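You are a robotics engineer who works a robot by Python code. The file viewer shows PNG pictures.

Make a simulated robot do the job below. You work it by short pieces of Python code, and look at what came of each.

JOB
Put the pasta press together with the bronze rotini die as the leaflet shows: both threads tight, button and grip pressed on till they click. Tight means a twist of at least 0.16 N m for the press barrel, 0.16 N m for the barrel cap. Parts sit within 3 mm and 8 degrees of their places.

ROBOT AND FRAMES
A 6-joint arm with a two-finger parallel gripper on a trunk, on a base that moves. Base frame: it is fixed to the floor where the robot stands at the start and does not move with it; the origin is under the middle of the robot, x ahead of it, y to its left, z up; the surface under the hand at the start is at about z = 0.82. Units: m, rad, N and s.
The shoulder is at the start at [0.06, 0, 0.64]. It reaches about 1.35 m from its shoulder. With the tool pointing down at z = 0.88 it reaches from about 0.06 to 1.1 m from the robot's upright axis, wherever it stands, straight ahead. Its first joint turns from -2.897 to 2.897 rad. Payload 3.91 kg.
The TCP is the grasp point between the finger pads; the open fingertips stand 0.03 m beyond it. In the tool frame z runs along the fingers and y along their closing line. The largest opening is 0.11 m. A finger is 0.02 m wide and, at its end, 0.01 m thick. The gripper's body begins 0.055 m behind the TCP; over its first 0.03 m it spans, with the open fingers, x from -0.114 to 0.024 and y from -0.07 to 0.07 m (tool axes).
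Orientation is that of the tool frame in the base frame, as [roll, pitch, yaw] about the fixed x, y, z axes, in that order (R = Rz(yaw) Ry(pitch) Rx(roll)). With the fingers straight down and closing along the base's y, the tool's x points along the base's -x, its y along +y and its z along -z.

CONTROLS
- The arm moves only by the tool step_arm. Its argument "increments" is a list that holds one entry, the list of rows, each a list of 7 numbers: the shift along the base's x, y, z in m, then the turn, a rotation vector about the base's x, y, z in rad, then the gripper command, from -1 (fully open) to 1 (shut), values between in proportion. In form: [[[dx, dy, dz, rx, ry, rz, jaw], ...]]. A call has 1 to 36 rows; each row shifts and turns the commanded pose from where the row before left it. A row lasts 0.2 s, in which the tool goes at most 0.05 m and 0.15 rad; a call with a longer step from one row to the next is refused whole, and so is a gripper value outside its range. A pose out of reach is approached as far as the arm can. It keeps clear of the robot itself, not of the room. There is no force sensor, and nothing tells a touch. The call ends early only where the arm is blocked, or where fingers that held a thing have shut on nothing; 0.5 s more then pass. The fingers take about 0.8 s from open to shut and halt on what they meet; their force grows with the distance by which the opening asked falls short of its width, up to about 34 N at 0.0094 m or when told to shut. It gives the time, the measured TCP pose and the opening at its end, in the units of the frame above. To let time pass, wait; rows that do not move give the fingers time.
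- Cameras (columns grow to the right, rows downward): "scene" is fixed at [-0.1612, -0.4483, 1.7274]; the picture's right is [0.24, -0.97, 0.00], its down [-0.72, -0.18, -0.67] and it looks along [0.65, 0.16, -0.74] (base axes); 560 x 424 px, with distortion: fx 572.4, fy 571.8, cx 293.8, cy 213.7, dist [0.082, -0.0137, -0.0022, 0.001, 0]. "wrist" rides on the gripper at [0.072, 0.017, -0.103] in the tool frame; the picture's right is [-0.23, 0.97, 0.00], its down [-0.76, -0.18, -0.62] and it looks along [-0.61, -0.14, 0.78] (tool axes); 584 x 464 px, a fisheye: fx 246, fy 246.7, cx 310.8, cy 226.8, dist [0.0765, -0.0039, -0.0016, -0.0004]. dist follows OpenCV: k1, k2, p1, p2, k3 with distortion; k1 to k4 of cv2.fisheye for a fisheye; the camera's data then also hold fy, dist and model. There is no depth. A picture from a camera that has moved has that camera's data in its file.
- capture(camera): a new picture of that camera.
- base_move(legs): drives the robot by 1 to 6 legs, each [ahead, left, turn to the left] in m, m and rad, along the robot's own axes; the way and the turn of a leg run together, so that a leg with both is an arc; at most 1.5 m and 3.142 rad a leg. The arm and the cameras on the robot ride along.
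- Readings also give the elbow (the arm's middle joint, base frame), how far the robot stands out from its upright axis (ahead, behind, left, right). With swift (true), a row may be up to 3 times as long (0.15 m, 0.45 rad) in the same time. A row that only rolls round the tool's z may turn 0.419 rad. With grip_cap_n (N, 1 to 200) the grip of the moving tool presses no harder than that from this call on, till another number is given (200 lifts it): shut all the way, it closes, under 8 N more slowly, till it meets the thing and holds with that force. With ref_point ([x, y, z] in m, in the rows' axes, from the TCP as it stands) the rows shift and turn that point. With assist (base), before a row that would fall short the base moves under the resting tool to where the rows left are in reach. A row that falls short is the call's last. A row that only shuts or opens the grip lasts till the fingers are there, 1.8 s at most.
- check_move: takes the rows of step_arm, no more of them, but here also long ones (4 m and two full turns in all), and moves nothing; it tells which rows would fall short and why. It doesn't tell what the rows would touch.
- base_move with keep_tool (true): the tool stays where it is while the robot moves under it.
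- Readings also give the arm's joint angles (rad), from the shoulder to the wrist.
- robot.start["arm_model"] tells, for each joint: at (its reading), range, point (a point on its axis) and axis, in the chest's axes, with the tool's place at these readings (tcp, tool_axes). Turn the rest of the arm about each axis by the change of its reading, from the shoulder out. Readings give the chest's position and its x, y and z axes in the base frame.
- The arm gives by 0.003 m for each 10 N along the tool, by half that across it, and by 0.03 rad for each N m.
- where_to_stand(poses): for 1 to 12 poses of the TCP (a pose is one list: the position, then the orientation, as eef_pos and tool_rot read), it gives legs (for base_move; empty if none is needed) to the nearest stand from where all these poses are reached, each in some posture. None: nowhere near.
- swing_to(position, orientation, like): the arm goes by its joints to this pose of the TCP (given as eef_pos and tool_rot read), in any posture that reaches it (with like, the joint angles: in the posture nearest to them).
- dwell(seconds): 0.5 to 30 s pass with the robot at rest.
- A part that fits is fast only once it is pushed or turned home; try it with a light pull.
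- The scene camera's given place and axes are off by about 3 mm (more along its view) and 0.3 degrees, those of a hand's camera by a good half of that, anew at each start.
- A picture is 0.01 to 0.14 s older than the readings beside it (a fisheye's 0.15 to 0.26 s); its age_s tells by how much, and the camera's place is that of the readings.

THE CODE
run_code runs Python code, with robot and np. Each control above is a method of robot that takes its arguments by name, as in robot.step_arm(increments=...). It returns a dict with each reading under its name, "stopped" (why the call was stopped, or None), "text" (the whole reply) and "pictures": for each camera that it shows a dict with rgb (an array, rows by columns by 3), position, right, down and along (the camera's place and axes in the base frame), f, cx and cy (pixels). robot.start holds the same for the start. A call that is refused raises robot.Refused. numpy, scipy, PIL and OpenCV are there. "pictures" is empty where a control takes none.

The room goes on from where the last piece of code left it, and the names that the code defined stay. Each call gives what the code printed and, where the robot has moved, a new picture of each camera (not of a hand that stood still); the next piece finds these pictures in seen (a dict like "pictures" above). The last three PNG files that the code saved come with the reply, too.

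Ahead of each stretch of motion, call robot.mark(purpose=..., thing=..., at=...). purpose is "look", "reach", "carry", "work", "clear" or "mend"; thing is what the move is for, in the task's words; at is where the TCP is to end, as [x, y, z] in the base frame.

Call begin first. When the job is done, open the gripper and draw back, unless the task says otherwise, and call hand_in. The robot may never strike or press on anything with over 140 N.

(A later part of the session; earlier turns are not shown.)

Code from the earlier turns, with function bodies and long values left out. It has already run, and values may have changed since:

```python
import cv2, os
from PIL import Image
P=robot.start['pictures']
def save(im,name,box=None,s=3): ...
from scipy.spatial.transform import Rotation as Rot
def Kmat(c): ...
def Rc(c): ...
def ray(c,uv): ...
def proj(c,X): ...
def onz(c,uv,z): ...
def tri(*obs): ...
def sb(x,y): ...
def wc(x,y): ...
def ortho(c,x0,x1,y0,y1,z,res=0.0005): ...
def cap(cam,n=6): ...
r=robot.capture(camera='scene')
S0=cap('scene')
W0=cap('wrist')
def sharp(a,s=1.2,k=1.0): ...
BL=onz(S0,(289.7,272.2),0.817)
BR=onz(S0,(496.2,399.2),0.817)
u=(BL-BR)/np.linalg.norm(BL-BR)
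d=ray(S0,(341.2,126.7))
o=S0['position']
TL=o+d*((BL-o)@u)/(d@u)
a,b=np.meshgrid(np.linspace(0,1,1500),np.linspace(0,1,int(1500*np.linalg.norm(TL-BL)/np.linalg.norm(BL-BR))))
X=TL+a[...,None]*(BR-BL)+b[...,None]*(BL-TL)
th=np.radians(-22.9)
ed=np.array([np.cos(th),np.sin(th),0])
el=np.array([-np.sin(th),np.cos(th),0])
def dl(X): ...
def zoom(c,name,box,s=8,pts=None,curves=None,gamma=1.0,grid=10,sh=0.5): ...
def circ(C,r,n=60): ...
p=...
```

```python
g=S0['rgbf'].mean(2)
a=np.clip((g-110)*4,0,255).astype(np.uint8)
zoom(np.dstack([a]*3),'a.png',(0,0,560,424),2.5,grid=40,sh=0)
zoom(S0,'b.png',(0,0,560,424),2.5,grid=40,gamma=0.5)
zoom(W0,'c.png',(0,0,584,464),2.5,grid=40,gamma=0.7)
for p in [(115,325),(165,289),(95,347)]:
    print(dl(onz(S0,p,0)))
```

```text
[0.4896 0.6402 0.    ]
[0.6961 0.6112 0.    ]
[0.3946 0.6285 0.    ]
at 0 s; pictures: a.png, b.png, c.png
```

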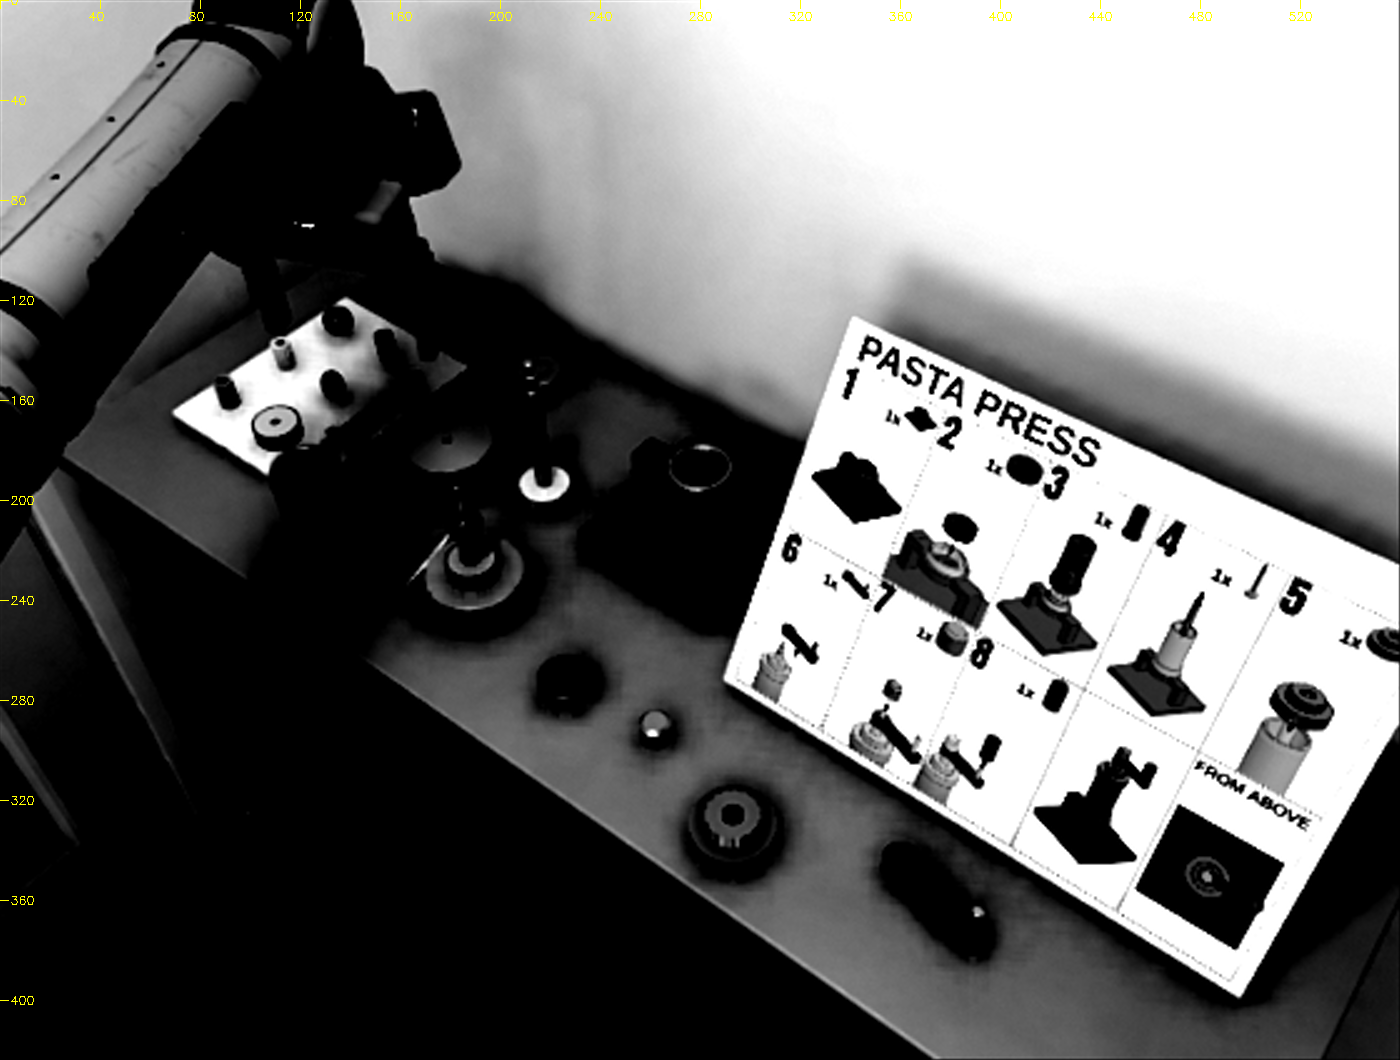

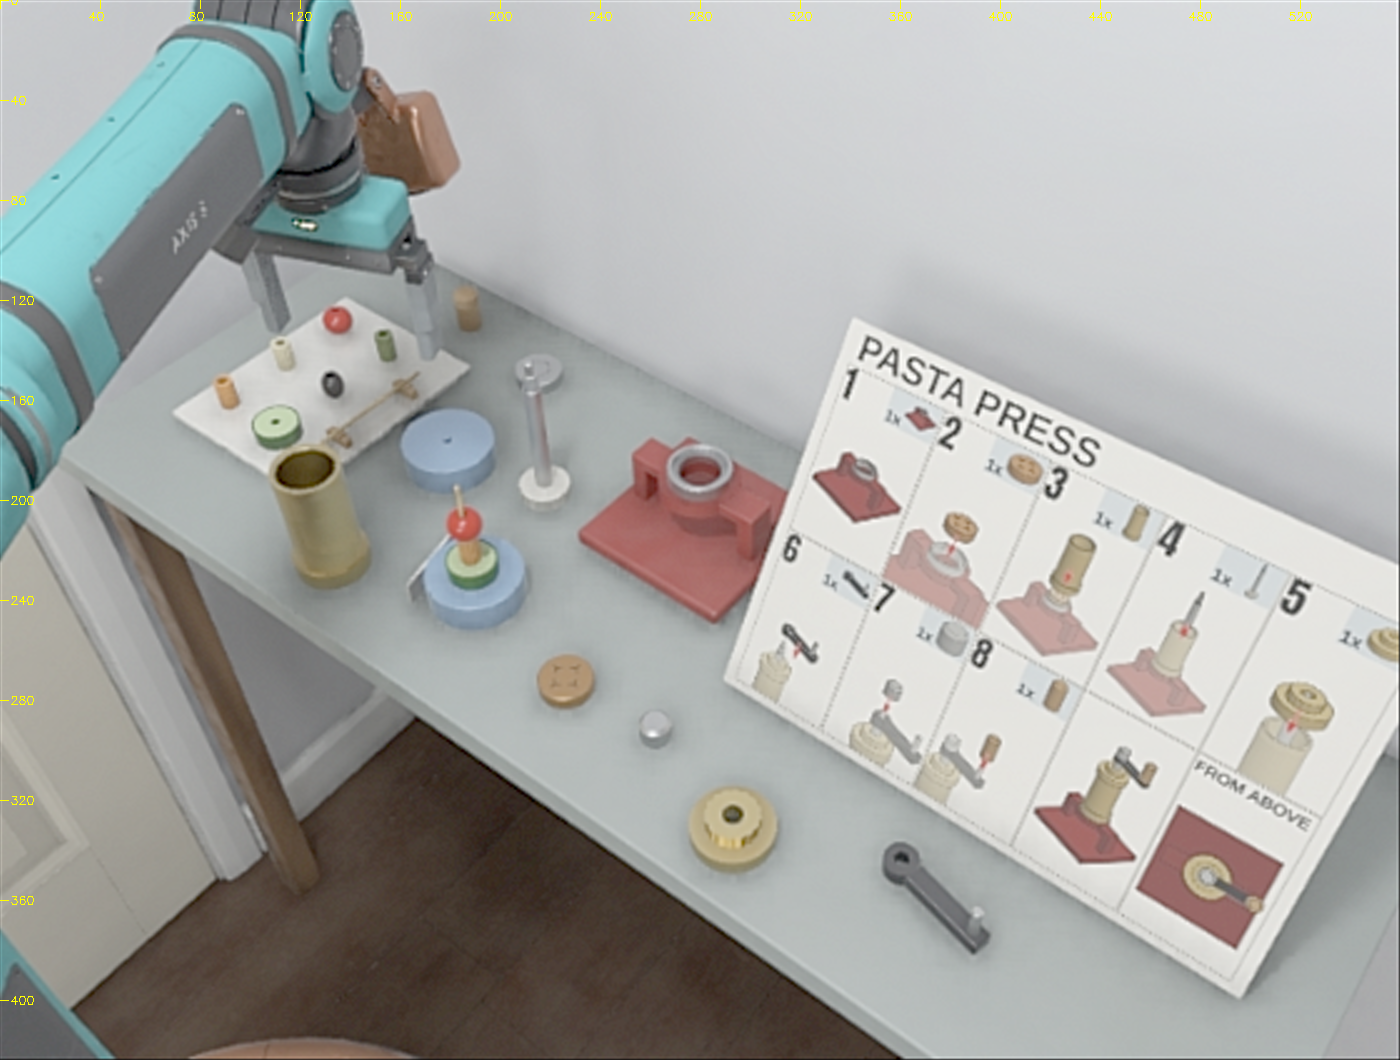

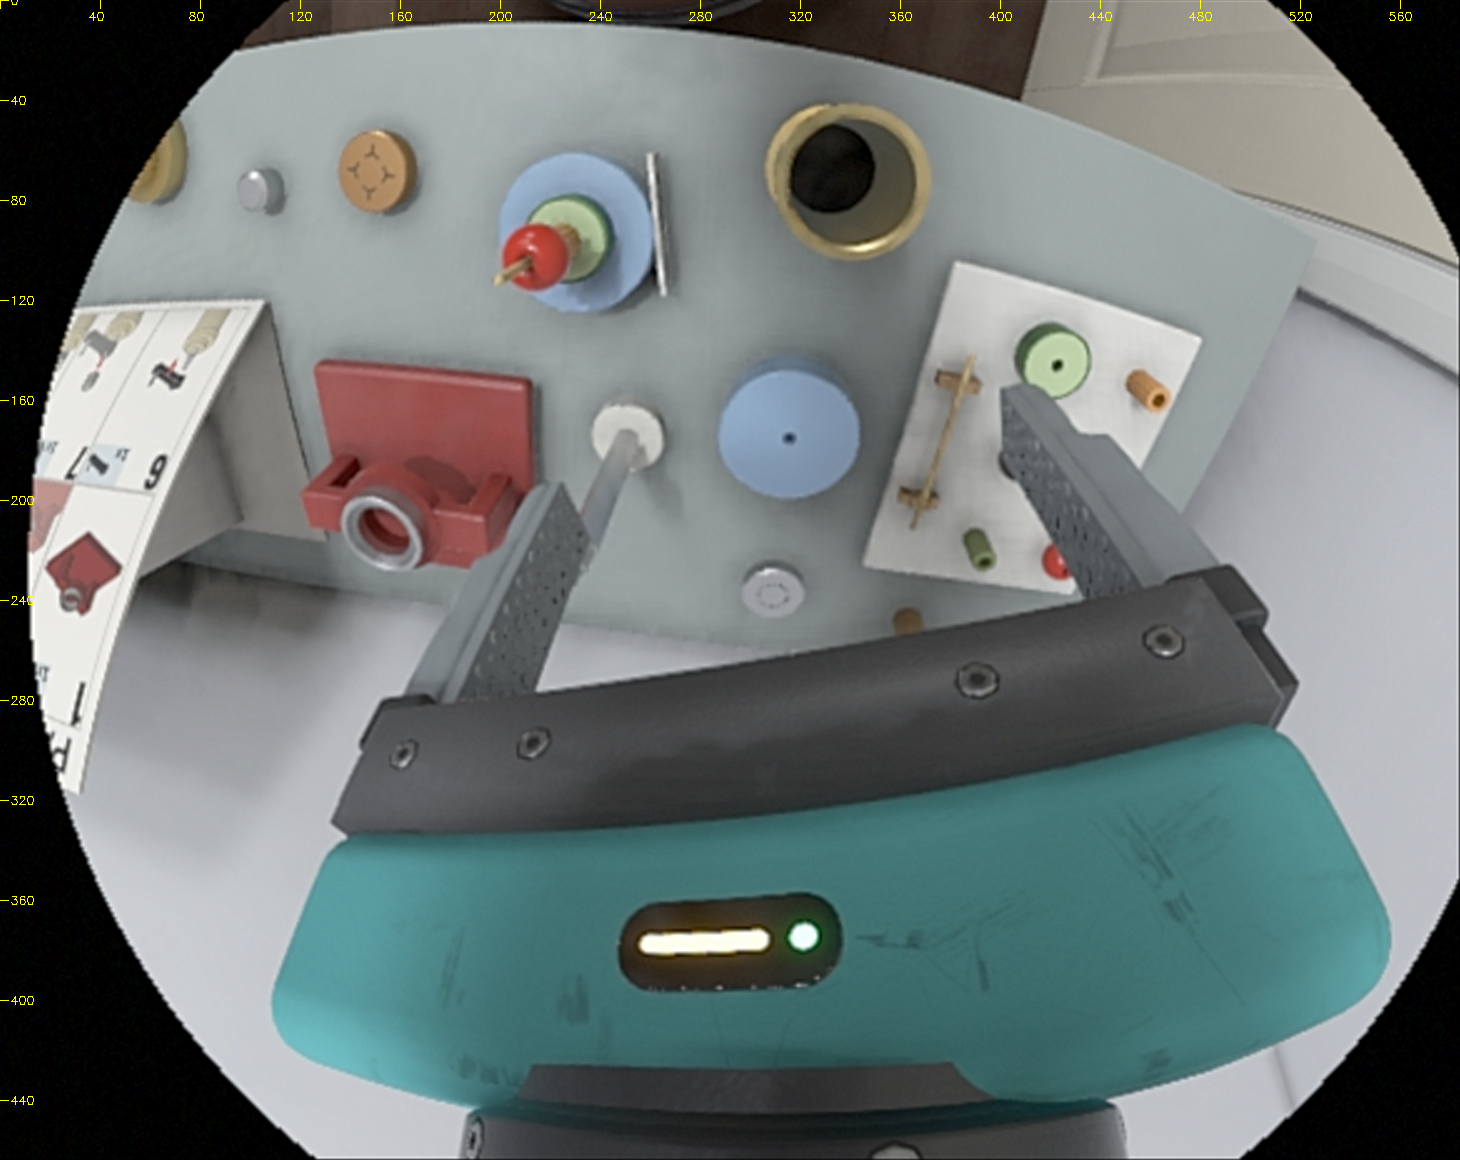

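```python
for p in [(122,324),(165,288),(32,401),(86,353)]:
    print('floor',dl(onz(S0,p,0)))
for p in [(510.5,420),(517,440)]:
    d=ray(W0,p);o=W0['position']
    for L in (0.62,0.64):
        print(dl(o+d*(L-o@el)/(d@el)))
print(proj(S0,W0['position']))
print('TL',tri((S0,(341.2,126.7)),(W0,(32.5,317))))
T=np.array(robot.start['eef_pos'])
R0=Rot.from_euler('xyz',robot.start['tool_rot']).as_matrix()
print(robot.start['tool_rot'],robot.start['eef_pos'])
for p in [(184.5,66),(178,75),(171,37),(165,77),(148,28)]:
    d=ray(S0,p);o=S0['position']
    print(p,[np.round(R0.T@(o+d*(T[1]+y-o[1])/d[1]-T),3) for y in (-0.03,-0.04,-0.05,-0.06)])
# fingertips
for p in [(225,193),(217,193.5),(401,156),(408,153)]:
    d=R0.T@ray(W0,p);o=R0.T@(W0['position']-T)
    print(p,o+d*(0.03-o[2])/d[2])
print(o,R0.T@Rc(W0))
tips=np.array([[x,y,0.03] for x in(-.01,.01) for y in (-.065,-.055,.055,.065)])@R0.T+T
zoom(W0,'a.png',(180,130,460,290),5,curves=[tips[:4],tips[4:]],grid=20)
zoom(S0,'b.png',(80,20,200,160),8,curves=[tips[:4],tips[4:]],grid=20)
```

```text
floor [0.5064 0.6241 0.    ]
floor [0.6992 0.6143 0.    ]
floor [ 0.1608  0.6366 -0.    ]
floor [0.363  0.6348 0.    ]
[0.7898 0.62   1.1513]
[0.8077 0.64   1.1509]
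[0.789  0.62   1.1865]
[0.8068 0.64   1.1879]
[98.3597 95.4334]
TL (array([ 0.6264, -0.3375,  1.081 ]), [array([ 0.1, -1.1]), array([-0.1, -1.6])])
[3.14, 0.0, -3.14] [0.5807, 0.0285, 1.0558]
(184.5, 66) [array([-0.155, -0.03 , -0.02 ]), array([-0.135, -0.04 , -0.035]), array([-0.115, -0.05 , -0.049]), array([-0.095, -0.06 , -0.064])]
(178, 75) [array([-0.122, -0.03 , -0.022]), array([-0.102, -0.04 , -0.037]), array([-0.083, -0.05 , -0.051]), array([-0.064, -0.06 , -0.066])]
(171, 37) [array([-0.121, -0.03 , -0.103]), array([-0.102, -0.04 , -0.115]), array([-0.083, -0.05 , -0.128]), array([-0.063, -0.06 , -0.141])]
(165, 77) [array([-0.07 , -0.03 , -0.052]), array([-0.052, -0.04 , -0.066]), array([-0.033, -0.05 , -0.08 ]), array([-0.015, -0.06 , -0.094])]
(148, 28) [array([-0.047, -0.03 , -0.162]), array([-0.029, -0.04 , -0.174]), array([-0.011, -0.05 , -0.185]), array([ 0.006, -0.06 , -0.196])]
(225, 193) [ 0.0086 -0.0547  0.03  ]
(217, 193.5) [ 0.0097 -0.0602  0.03  ]
(401, 156) [0.0085 0.0567 0.03  ]
(408, 153) [0.0096 0.0611 0.03  ]
[ 0.0721  0.017  -0.103 ] [[-0.2294 -0.7609 -0.6069]
 [ 0.9733 -0.1795 -0.1428]
 [-0.0003 -0.6235  0.7818]]
at 0 s; pictures: a.png, b.png
```

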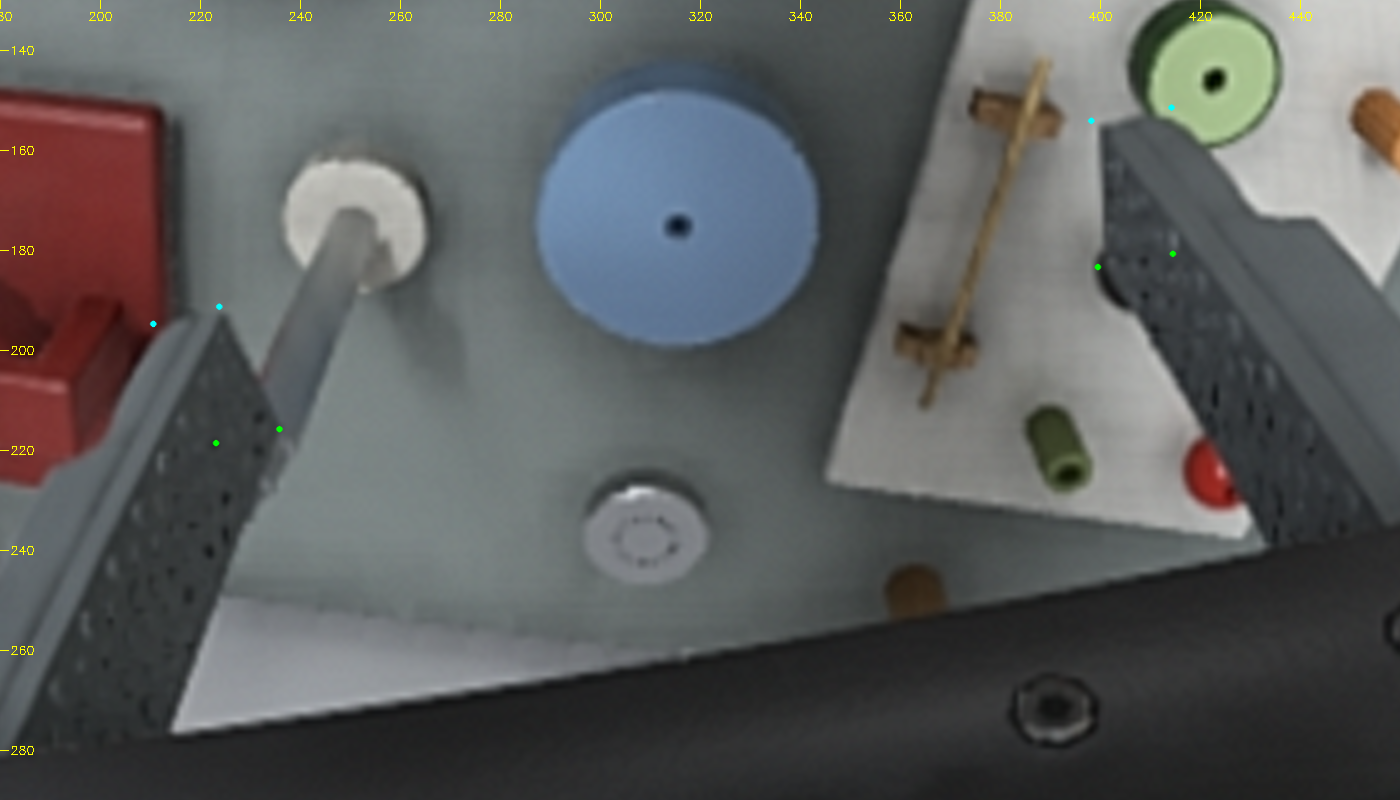

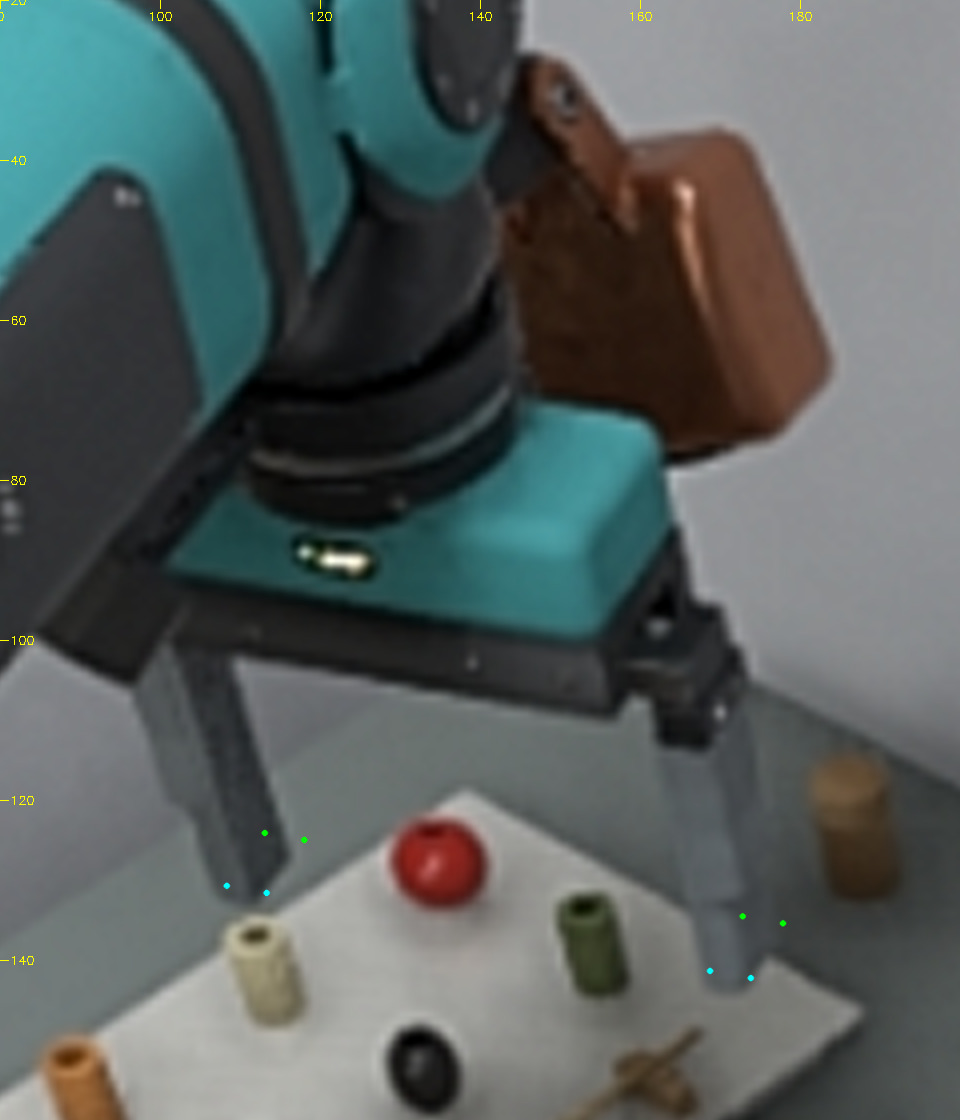

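```python
from scipy.spatial.transform import Slerp
from scipy.interpolate import PchipInterpolator
Rdown=np.diag([-1.,1,-1])
def RT(psi,tilt=0):
    # psi: direction of tool -x relative to table depth axis (deg); tilt about tool y
    return Rot.from_euler('z',np.radians(psi)+th).as_matrix()@Rdown@Rot.from_euler('y',np.radians(tilt)).as_matrix()
az=np.radians(13.2);e_=np.arcsin(0.6235)
RM=np.array([[-np.sin(az),np.cos(az),0],[-np.cos(e_)*np.cos(az),-np.cos(e_)*np.sin(az),-np.sin(e_)],[-np.sin(e_)*np.cos(az),-np.sin(e_)*np.sin(az),np.cos(e_)]]).T
def toolR(c): return Rc(c)@RM.T
def psi_of(R): return np.degrees(np.arctan2(-R[:,0]@el,-R[:,0]@ed))
W0['tcp']=T.copy();W0['R']=toolR(W0)
print(W0['R'],W0['R'].T@(W0['position']-T))
CMD={'p':T.copy(),'R':Rdown.copy(),'j':-1.0}
def jaw(w): return float(np.clip(1-2*w/0.11,-1,1))
LOG=[];LAST=robot.start
def plan(wps,v=0.04,w=0.135,j=None,jspan=(0,1),nmin=1):
    ps=[CMD['p']]+[np.array(x[0],float) for x in wps];Rs=[CMD['R']]+[x[1] for x in wps]
    rr=Rot.from_matrix(np.array(Rs))
    seg=[max(np.linalg.norm(ps[i+1]-ps[i])/v,(rr[i+1]*rr[i].inv()).magnitude()/w,1e-3) for i in range(len(wps))]
    t=np.r_[0,np.cumsum(seg)]
    f=PchipInterpolator(t,np.array(ps));sl=Slerp(t,rr)
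    n=max(int(np.ceil(t[-1]))+(1 if t[-1]>2 else 0),nmin)
    while True:
        wt=np.ones(n)
        if n>=4: wt[0]=wt[-1]=0.5
        s=np.clip(np.r_[0,np.cumsum(wt)]/wt.sum()*t[-1],0,t[-1])
        pp=f(s);R_=sl(s)
        dp=np.diff(pp,axis=0);dr=(R_[1:]*R_[:-1].inv()).as_rotvec()
        if np.linalg.norm(dp,axis=1).max()<0.0495 and np.linalg.norm(dr,axis=1).max()<max(0.149,w*1.03): break
        n+=1
    j1=CMD['j'] if j is None else j
    js=CMD['j']+(j1-CMD['j'])*np.clip((np.arange(1,n+1)/n-jspan[0])/max(jspan[1]-jspan[0],1e-6),0,1)
    return np.c_[dp,dr,js],pp,R_
def run(rows,**kw):
    global LAST
    rows=np.array(rows,float)
    for k in range(0,len(rows),36):
        ch=rows[k:k+36]
        r=robot.step_arm(increments=[ch.tolist()],**kw);LAST=r
        for x in ch:
            CMD['p']=CMD['p']+x[:3];CMD['R']=Rot.from_rotvec(x[3:6]).as_matrix()@CMD['R'];CMD['j']=x[6]
        if r['stopped']: print('STOPPED',r['stopped'],r['text']);break
    c=r['pictures'].get('wrist') or robot.capture(camera='wrist')['pictures']['wrist']
    R=toolR(c);p=np.array(r['eef_pos'])
    er=Rot.from_matrix(R@CMD['R'].T).as_rotvec()
    LOG.append(dict(p=p,R=R,cp=CMD['p'].copy(),cR=CMD['R'].copy(),q=r['joint angles'],o=r['opening'],cam=c['position']))
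    print('t %.1f'%r['time'],'pos',p,'err mm',np.round((p-CMD['p'])*1e3,1),'rot mrad',np.round(er*1e3,1),'psi %.1f'%psi_of(R),'open',r['opening'],'q7',r['joint angles'][6])
    return r
def go(wps,v=0.04,w=0.135,j=None,jspan=(0,1),nmin=1,**kw):
    return run(plan(wps,v,w,j,jspan,nmin)[0],**kw)
def grip(j,n=1,**kw): return run([[0,0,0,0,0,0,j]]*n,**kw)
V={'W0':W0}
def wcap(name,n=8):
    c=cap('wrist',n);c['tcp']=np.array(LAST['eef_pos']);c['R']=toolR(c);c['cp']=CMD['p'].copy();c['cR']=CMD['R'].copy();c['open']=LAST['opening'];V[name]=c;return c
print('skewer',tri((S0,(182.5,195)),(W0,(199.5,112.5))))
robot.mark(purpose='reach',thing='bronze rotini die',at=[0.4517,-0.1614,0.852])
r=go([((0.52,-0.085,1.02),RT(85))],j=jaw(0.09))
print(r['text']);wcap('W1')
r=go([((0.465,-0.15,0.98),RT(125)),((0.4517,-0.1614,0.915),RT(150))],j=jaw(0.07));wcap('W2')
zoom(V['W1'],'a.png',(0,0,584,300),2.5,grid=40)
zoom(V['W2'],'b.png',(0,0,584,300),2.5,grid=40)
```

```text
[[-1.     -0.0005  0.0001]
 [-0.0005  1.      0.0019]
 [-0.0001  0.0019 -1.    ]] [ 0.0721  0.0169 -0.103 ]
skewer (array([ 0.5253, -0.0601,  0.9394]), [array([ 1.1, -1. ]), array([ 1.1, -2.9])])
t 3.6 pos [ 0.52   -0.0854  1.0212] err mm [ 0.  -0.4  1.2] rot mrad [0.5 3.5 1.3] psi 85.1 open 0.089 q7 -1.265
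time: 3.6
eef_pos: [0.52, -0.0854, 1.0212]
tool_rot: [3.14, 0.0, -2.059]
opening: 0.089
joint angles: [0.183, -0.218, 0.0, 1.878, 0.0, 1.484, -1.265]
elbow: [-0.0224, 0.0151, 1.2278]
joints allow a turn about the tool's z of: [4.189, -1.745]
robot x, y, heading: [-0.0013, -0.0011, 0.001]
stands out: [0.626, 0.305, 0.305, 0.305]
chest position: [0.0605, -0.0005, 0.6396]
chest axes: [[1.0, 0.0, -0.0019], [0.0, 1.0, 0.0002], [0.0019, -0.0002, 1.0]]
t 6.2 pos [ 0.4515 -0.1629  0.915 ] err mm [-0.2 -1.5  0. ] rot mrad [-2.9 -1.4  0.2] psi 150.0 open 0.07 q7 -2.611
at 6 s; pictures: scene, wrist, a.png, b.png
```

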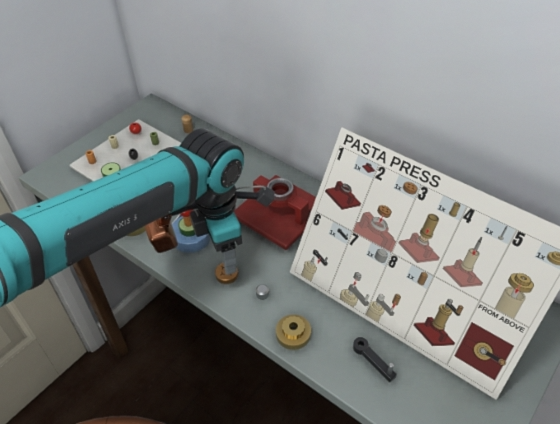

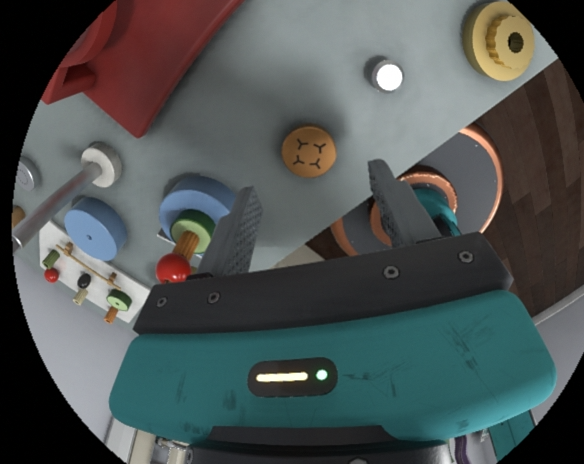

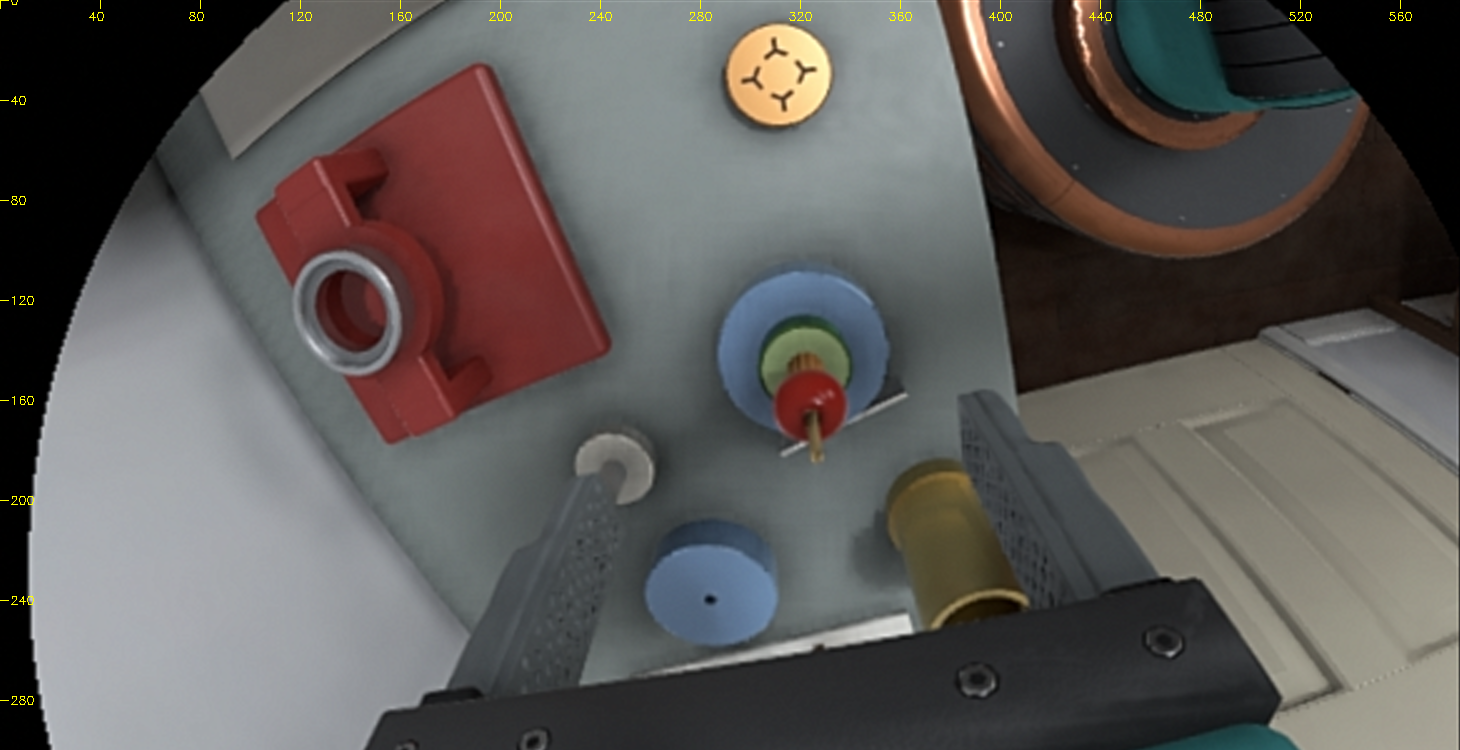

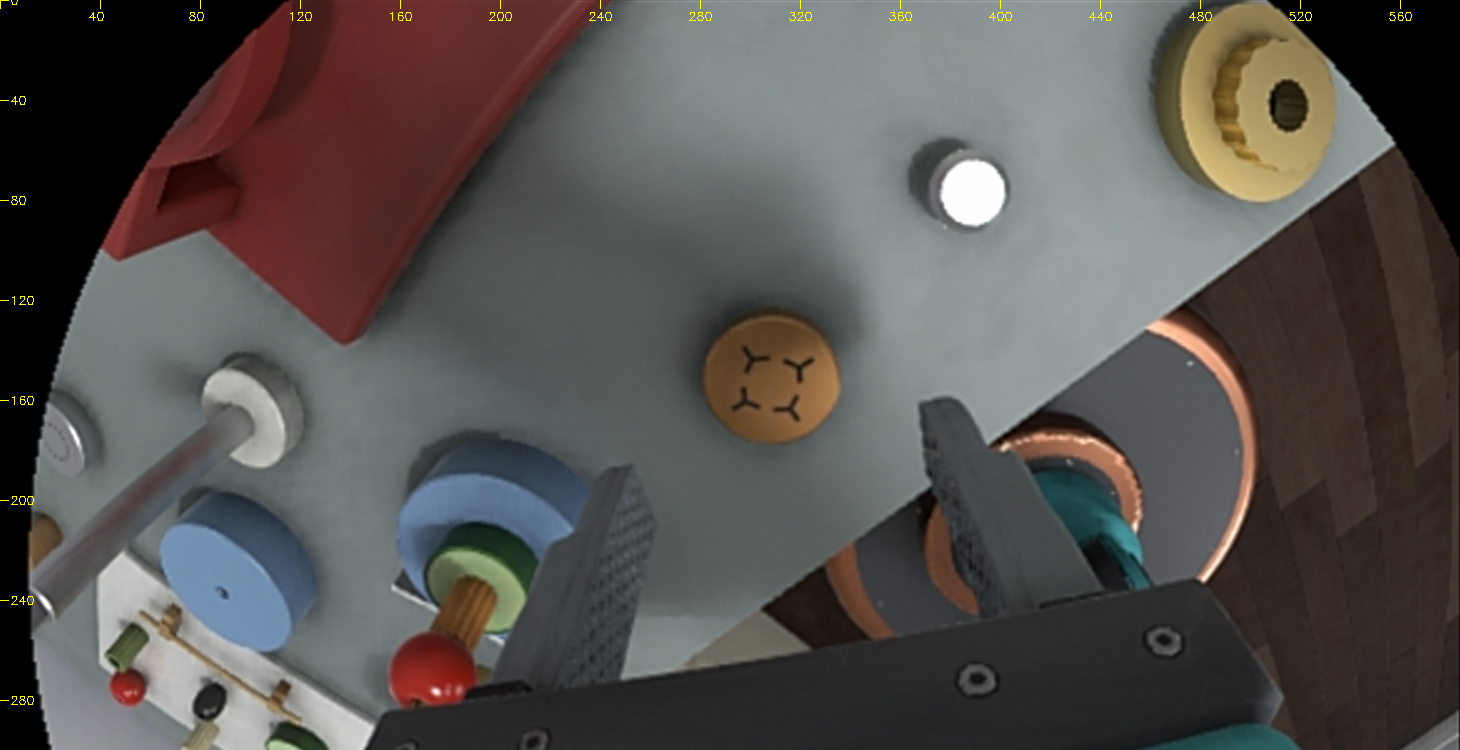

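```python
W1=V['W1'];W2=V['W2'];S2=cap('scene')
def mosaic(items,name,cols=3,size=480,**kw):
    t=[]
    for it in items:
        c,X,h=it[:3]
        p=proj(c,np.array(X)) if len(X)==3 else X
        x,y=int(p[0]),int(p[1])
        a=zoom(c,None,(x-h,y-h,x+h,y+h),size/(2*h),curves=it[3] if len(it)>3 else None,pts=it[4] if len(it)>4 else None,**kw)
        b=np.zeros((size,size,3),np.uint8);b[:a.shape[0],:a.shape[1]]=a[:size,:size];t.append(b)
    while len(t)%cols:t.append(np.zeros_like(t[0]))
    Image.fromarray(np.vstack([np.hstack(t[i:i+cols]) for i in range(0,len(t),cols)])).save(name)
die=[0.4517,-0.1614,0.83];ring=[0.6336,-0.2209,0.8945]
mosaic([(W0,die,24),(W1,die,30),(W2,die,40),(W0,ring,30),(W1,ring,30),(S0,ring,20),(S0,die,20),(W2,(25,175),30),(S0,(215,149),20)],'a.png')
bl=[0.6628,0.0177,0.8419];bu=[0.4248,-0.2411,0.831]
mosaic([(W0,bl,10),(W1,bl,10),(W2,bl,10),(S0,bl,10),(W0,bu,15),(W2,bu,24),(S0,bu,12),(W2,(510,42),30),(S0,(293,328),20)],'b.png',grid=5)
zoom(S2,'c.png',(120,120,310,300),7,curves=[W2['position'],W2['tcp']+np.array([[-.114,-.055,-.055],[-.114,.055,-.055],[0,.07,-.055],[0,-.07,-.055]])@W2['R'].T,W2['tcp']+np.array([[.1,.023,-.11],[.12,.028,-.11]])@W2['R'].T],grid=20,gamma=.7)
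for p in [(113.5,3),(134,88)]:
    d=ray(S0,p);o=S0['position']
    for L in (0.62,0.64):
        print(dl(o+d*(L-o@el)/(d@el)))
```

```text
[0.7874 0.62   1.05  ]
[0.8013 0.64   1.0377]
[0.7833 0.62   0.8184]
[0.7972 0.64   0.8018]
at 6 s; pictures: a.png, b.png, c.png
```

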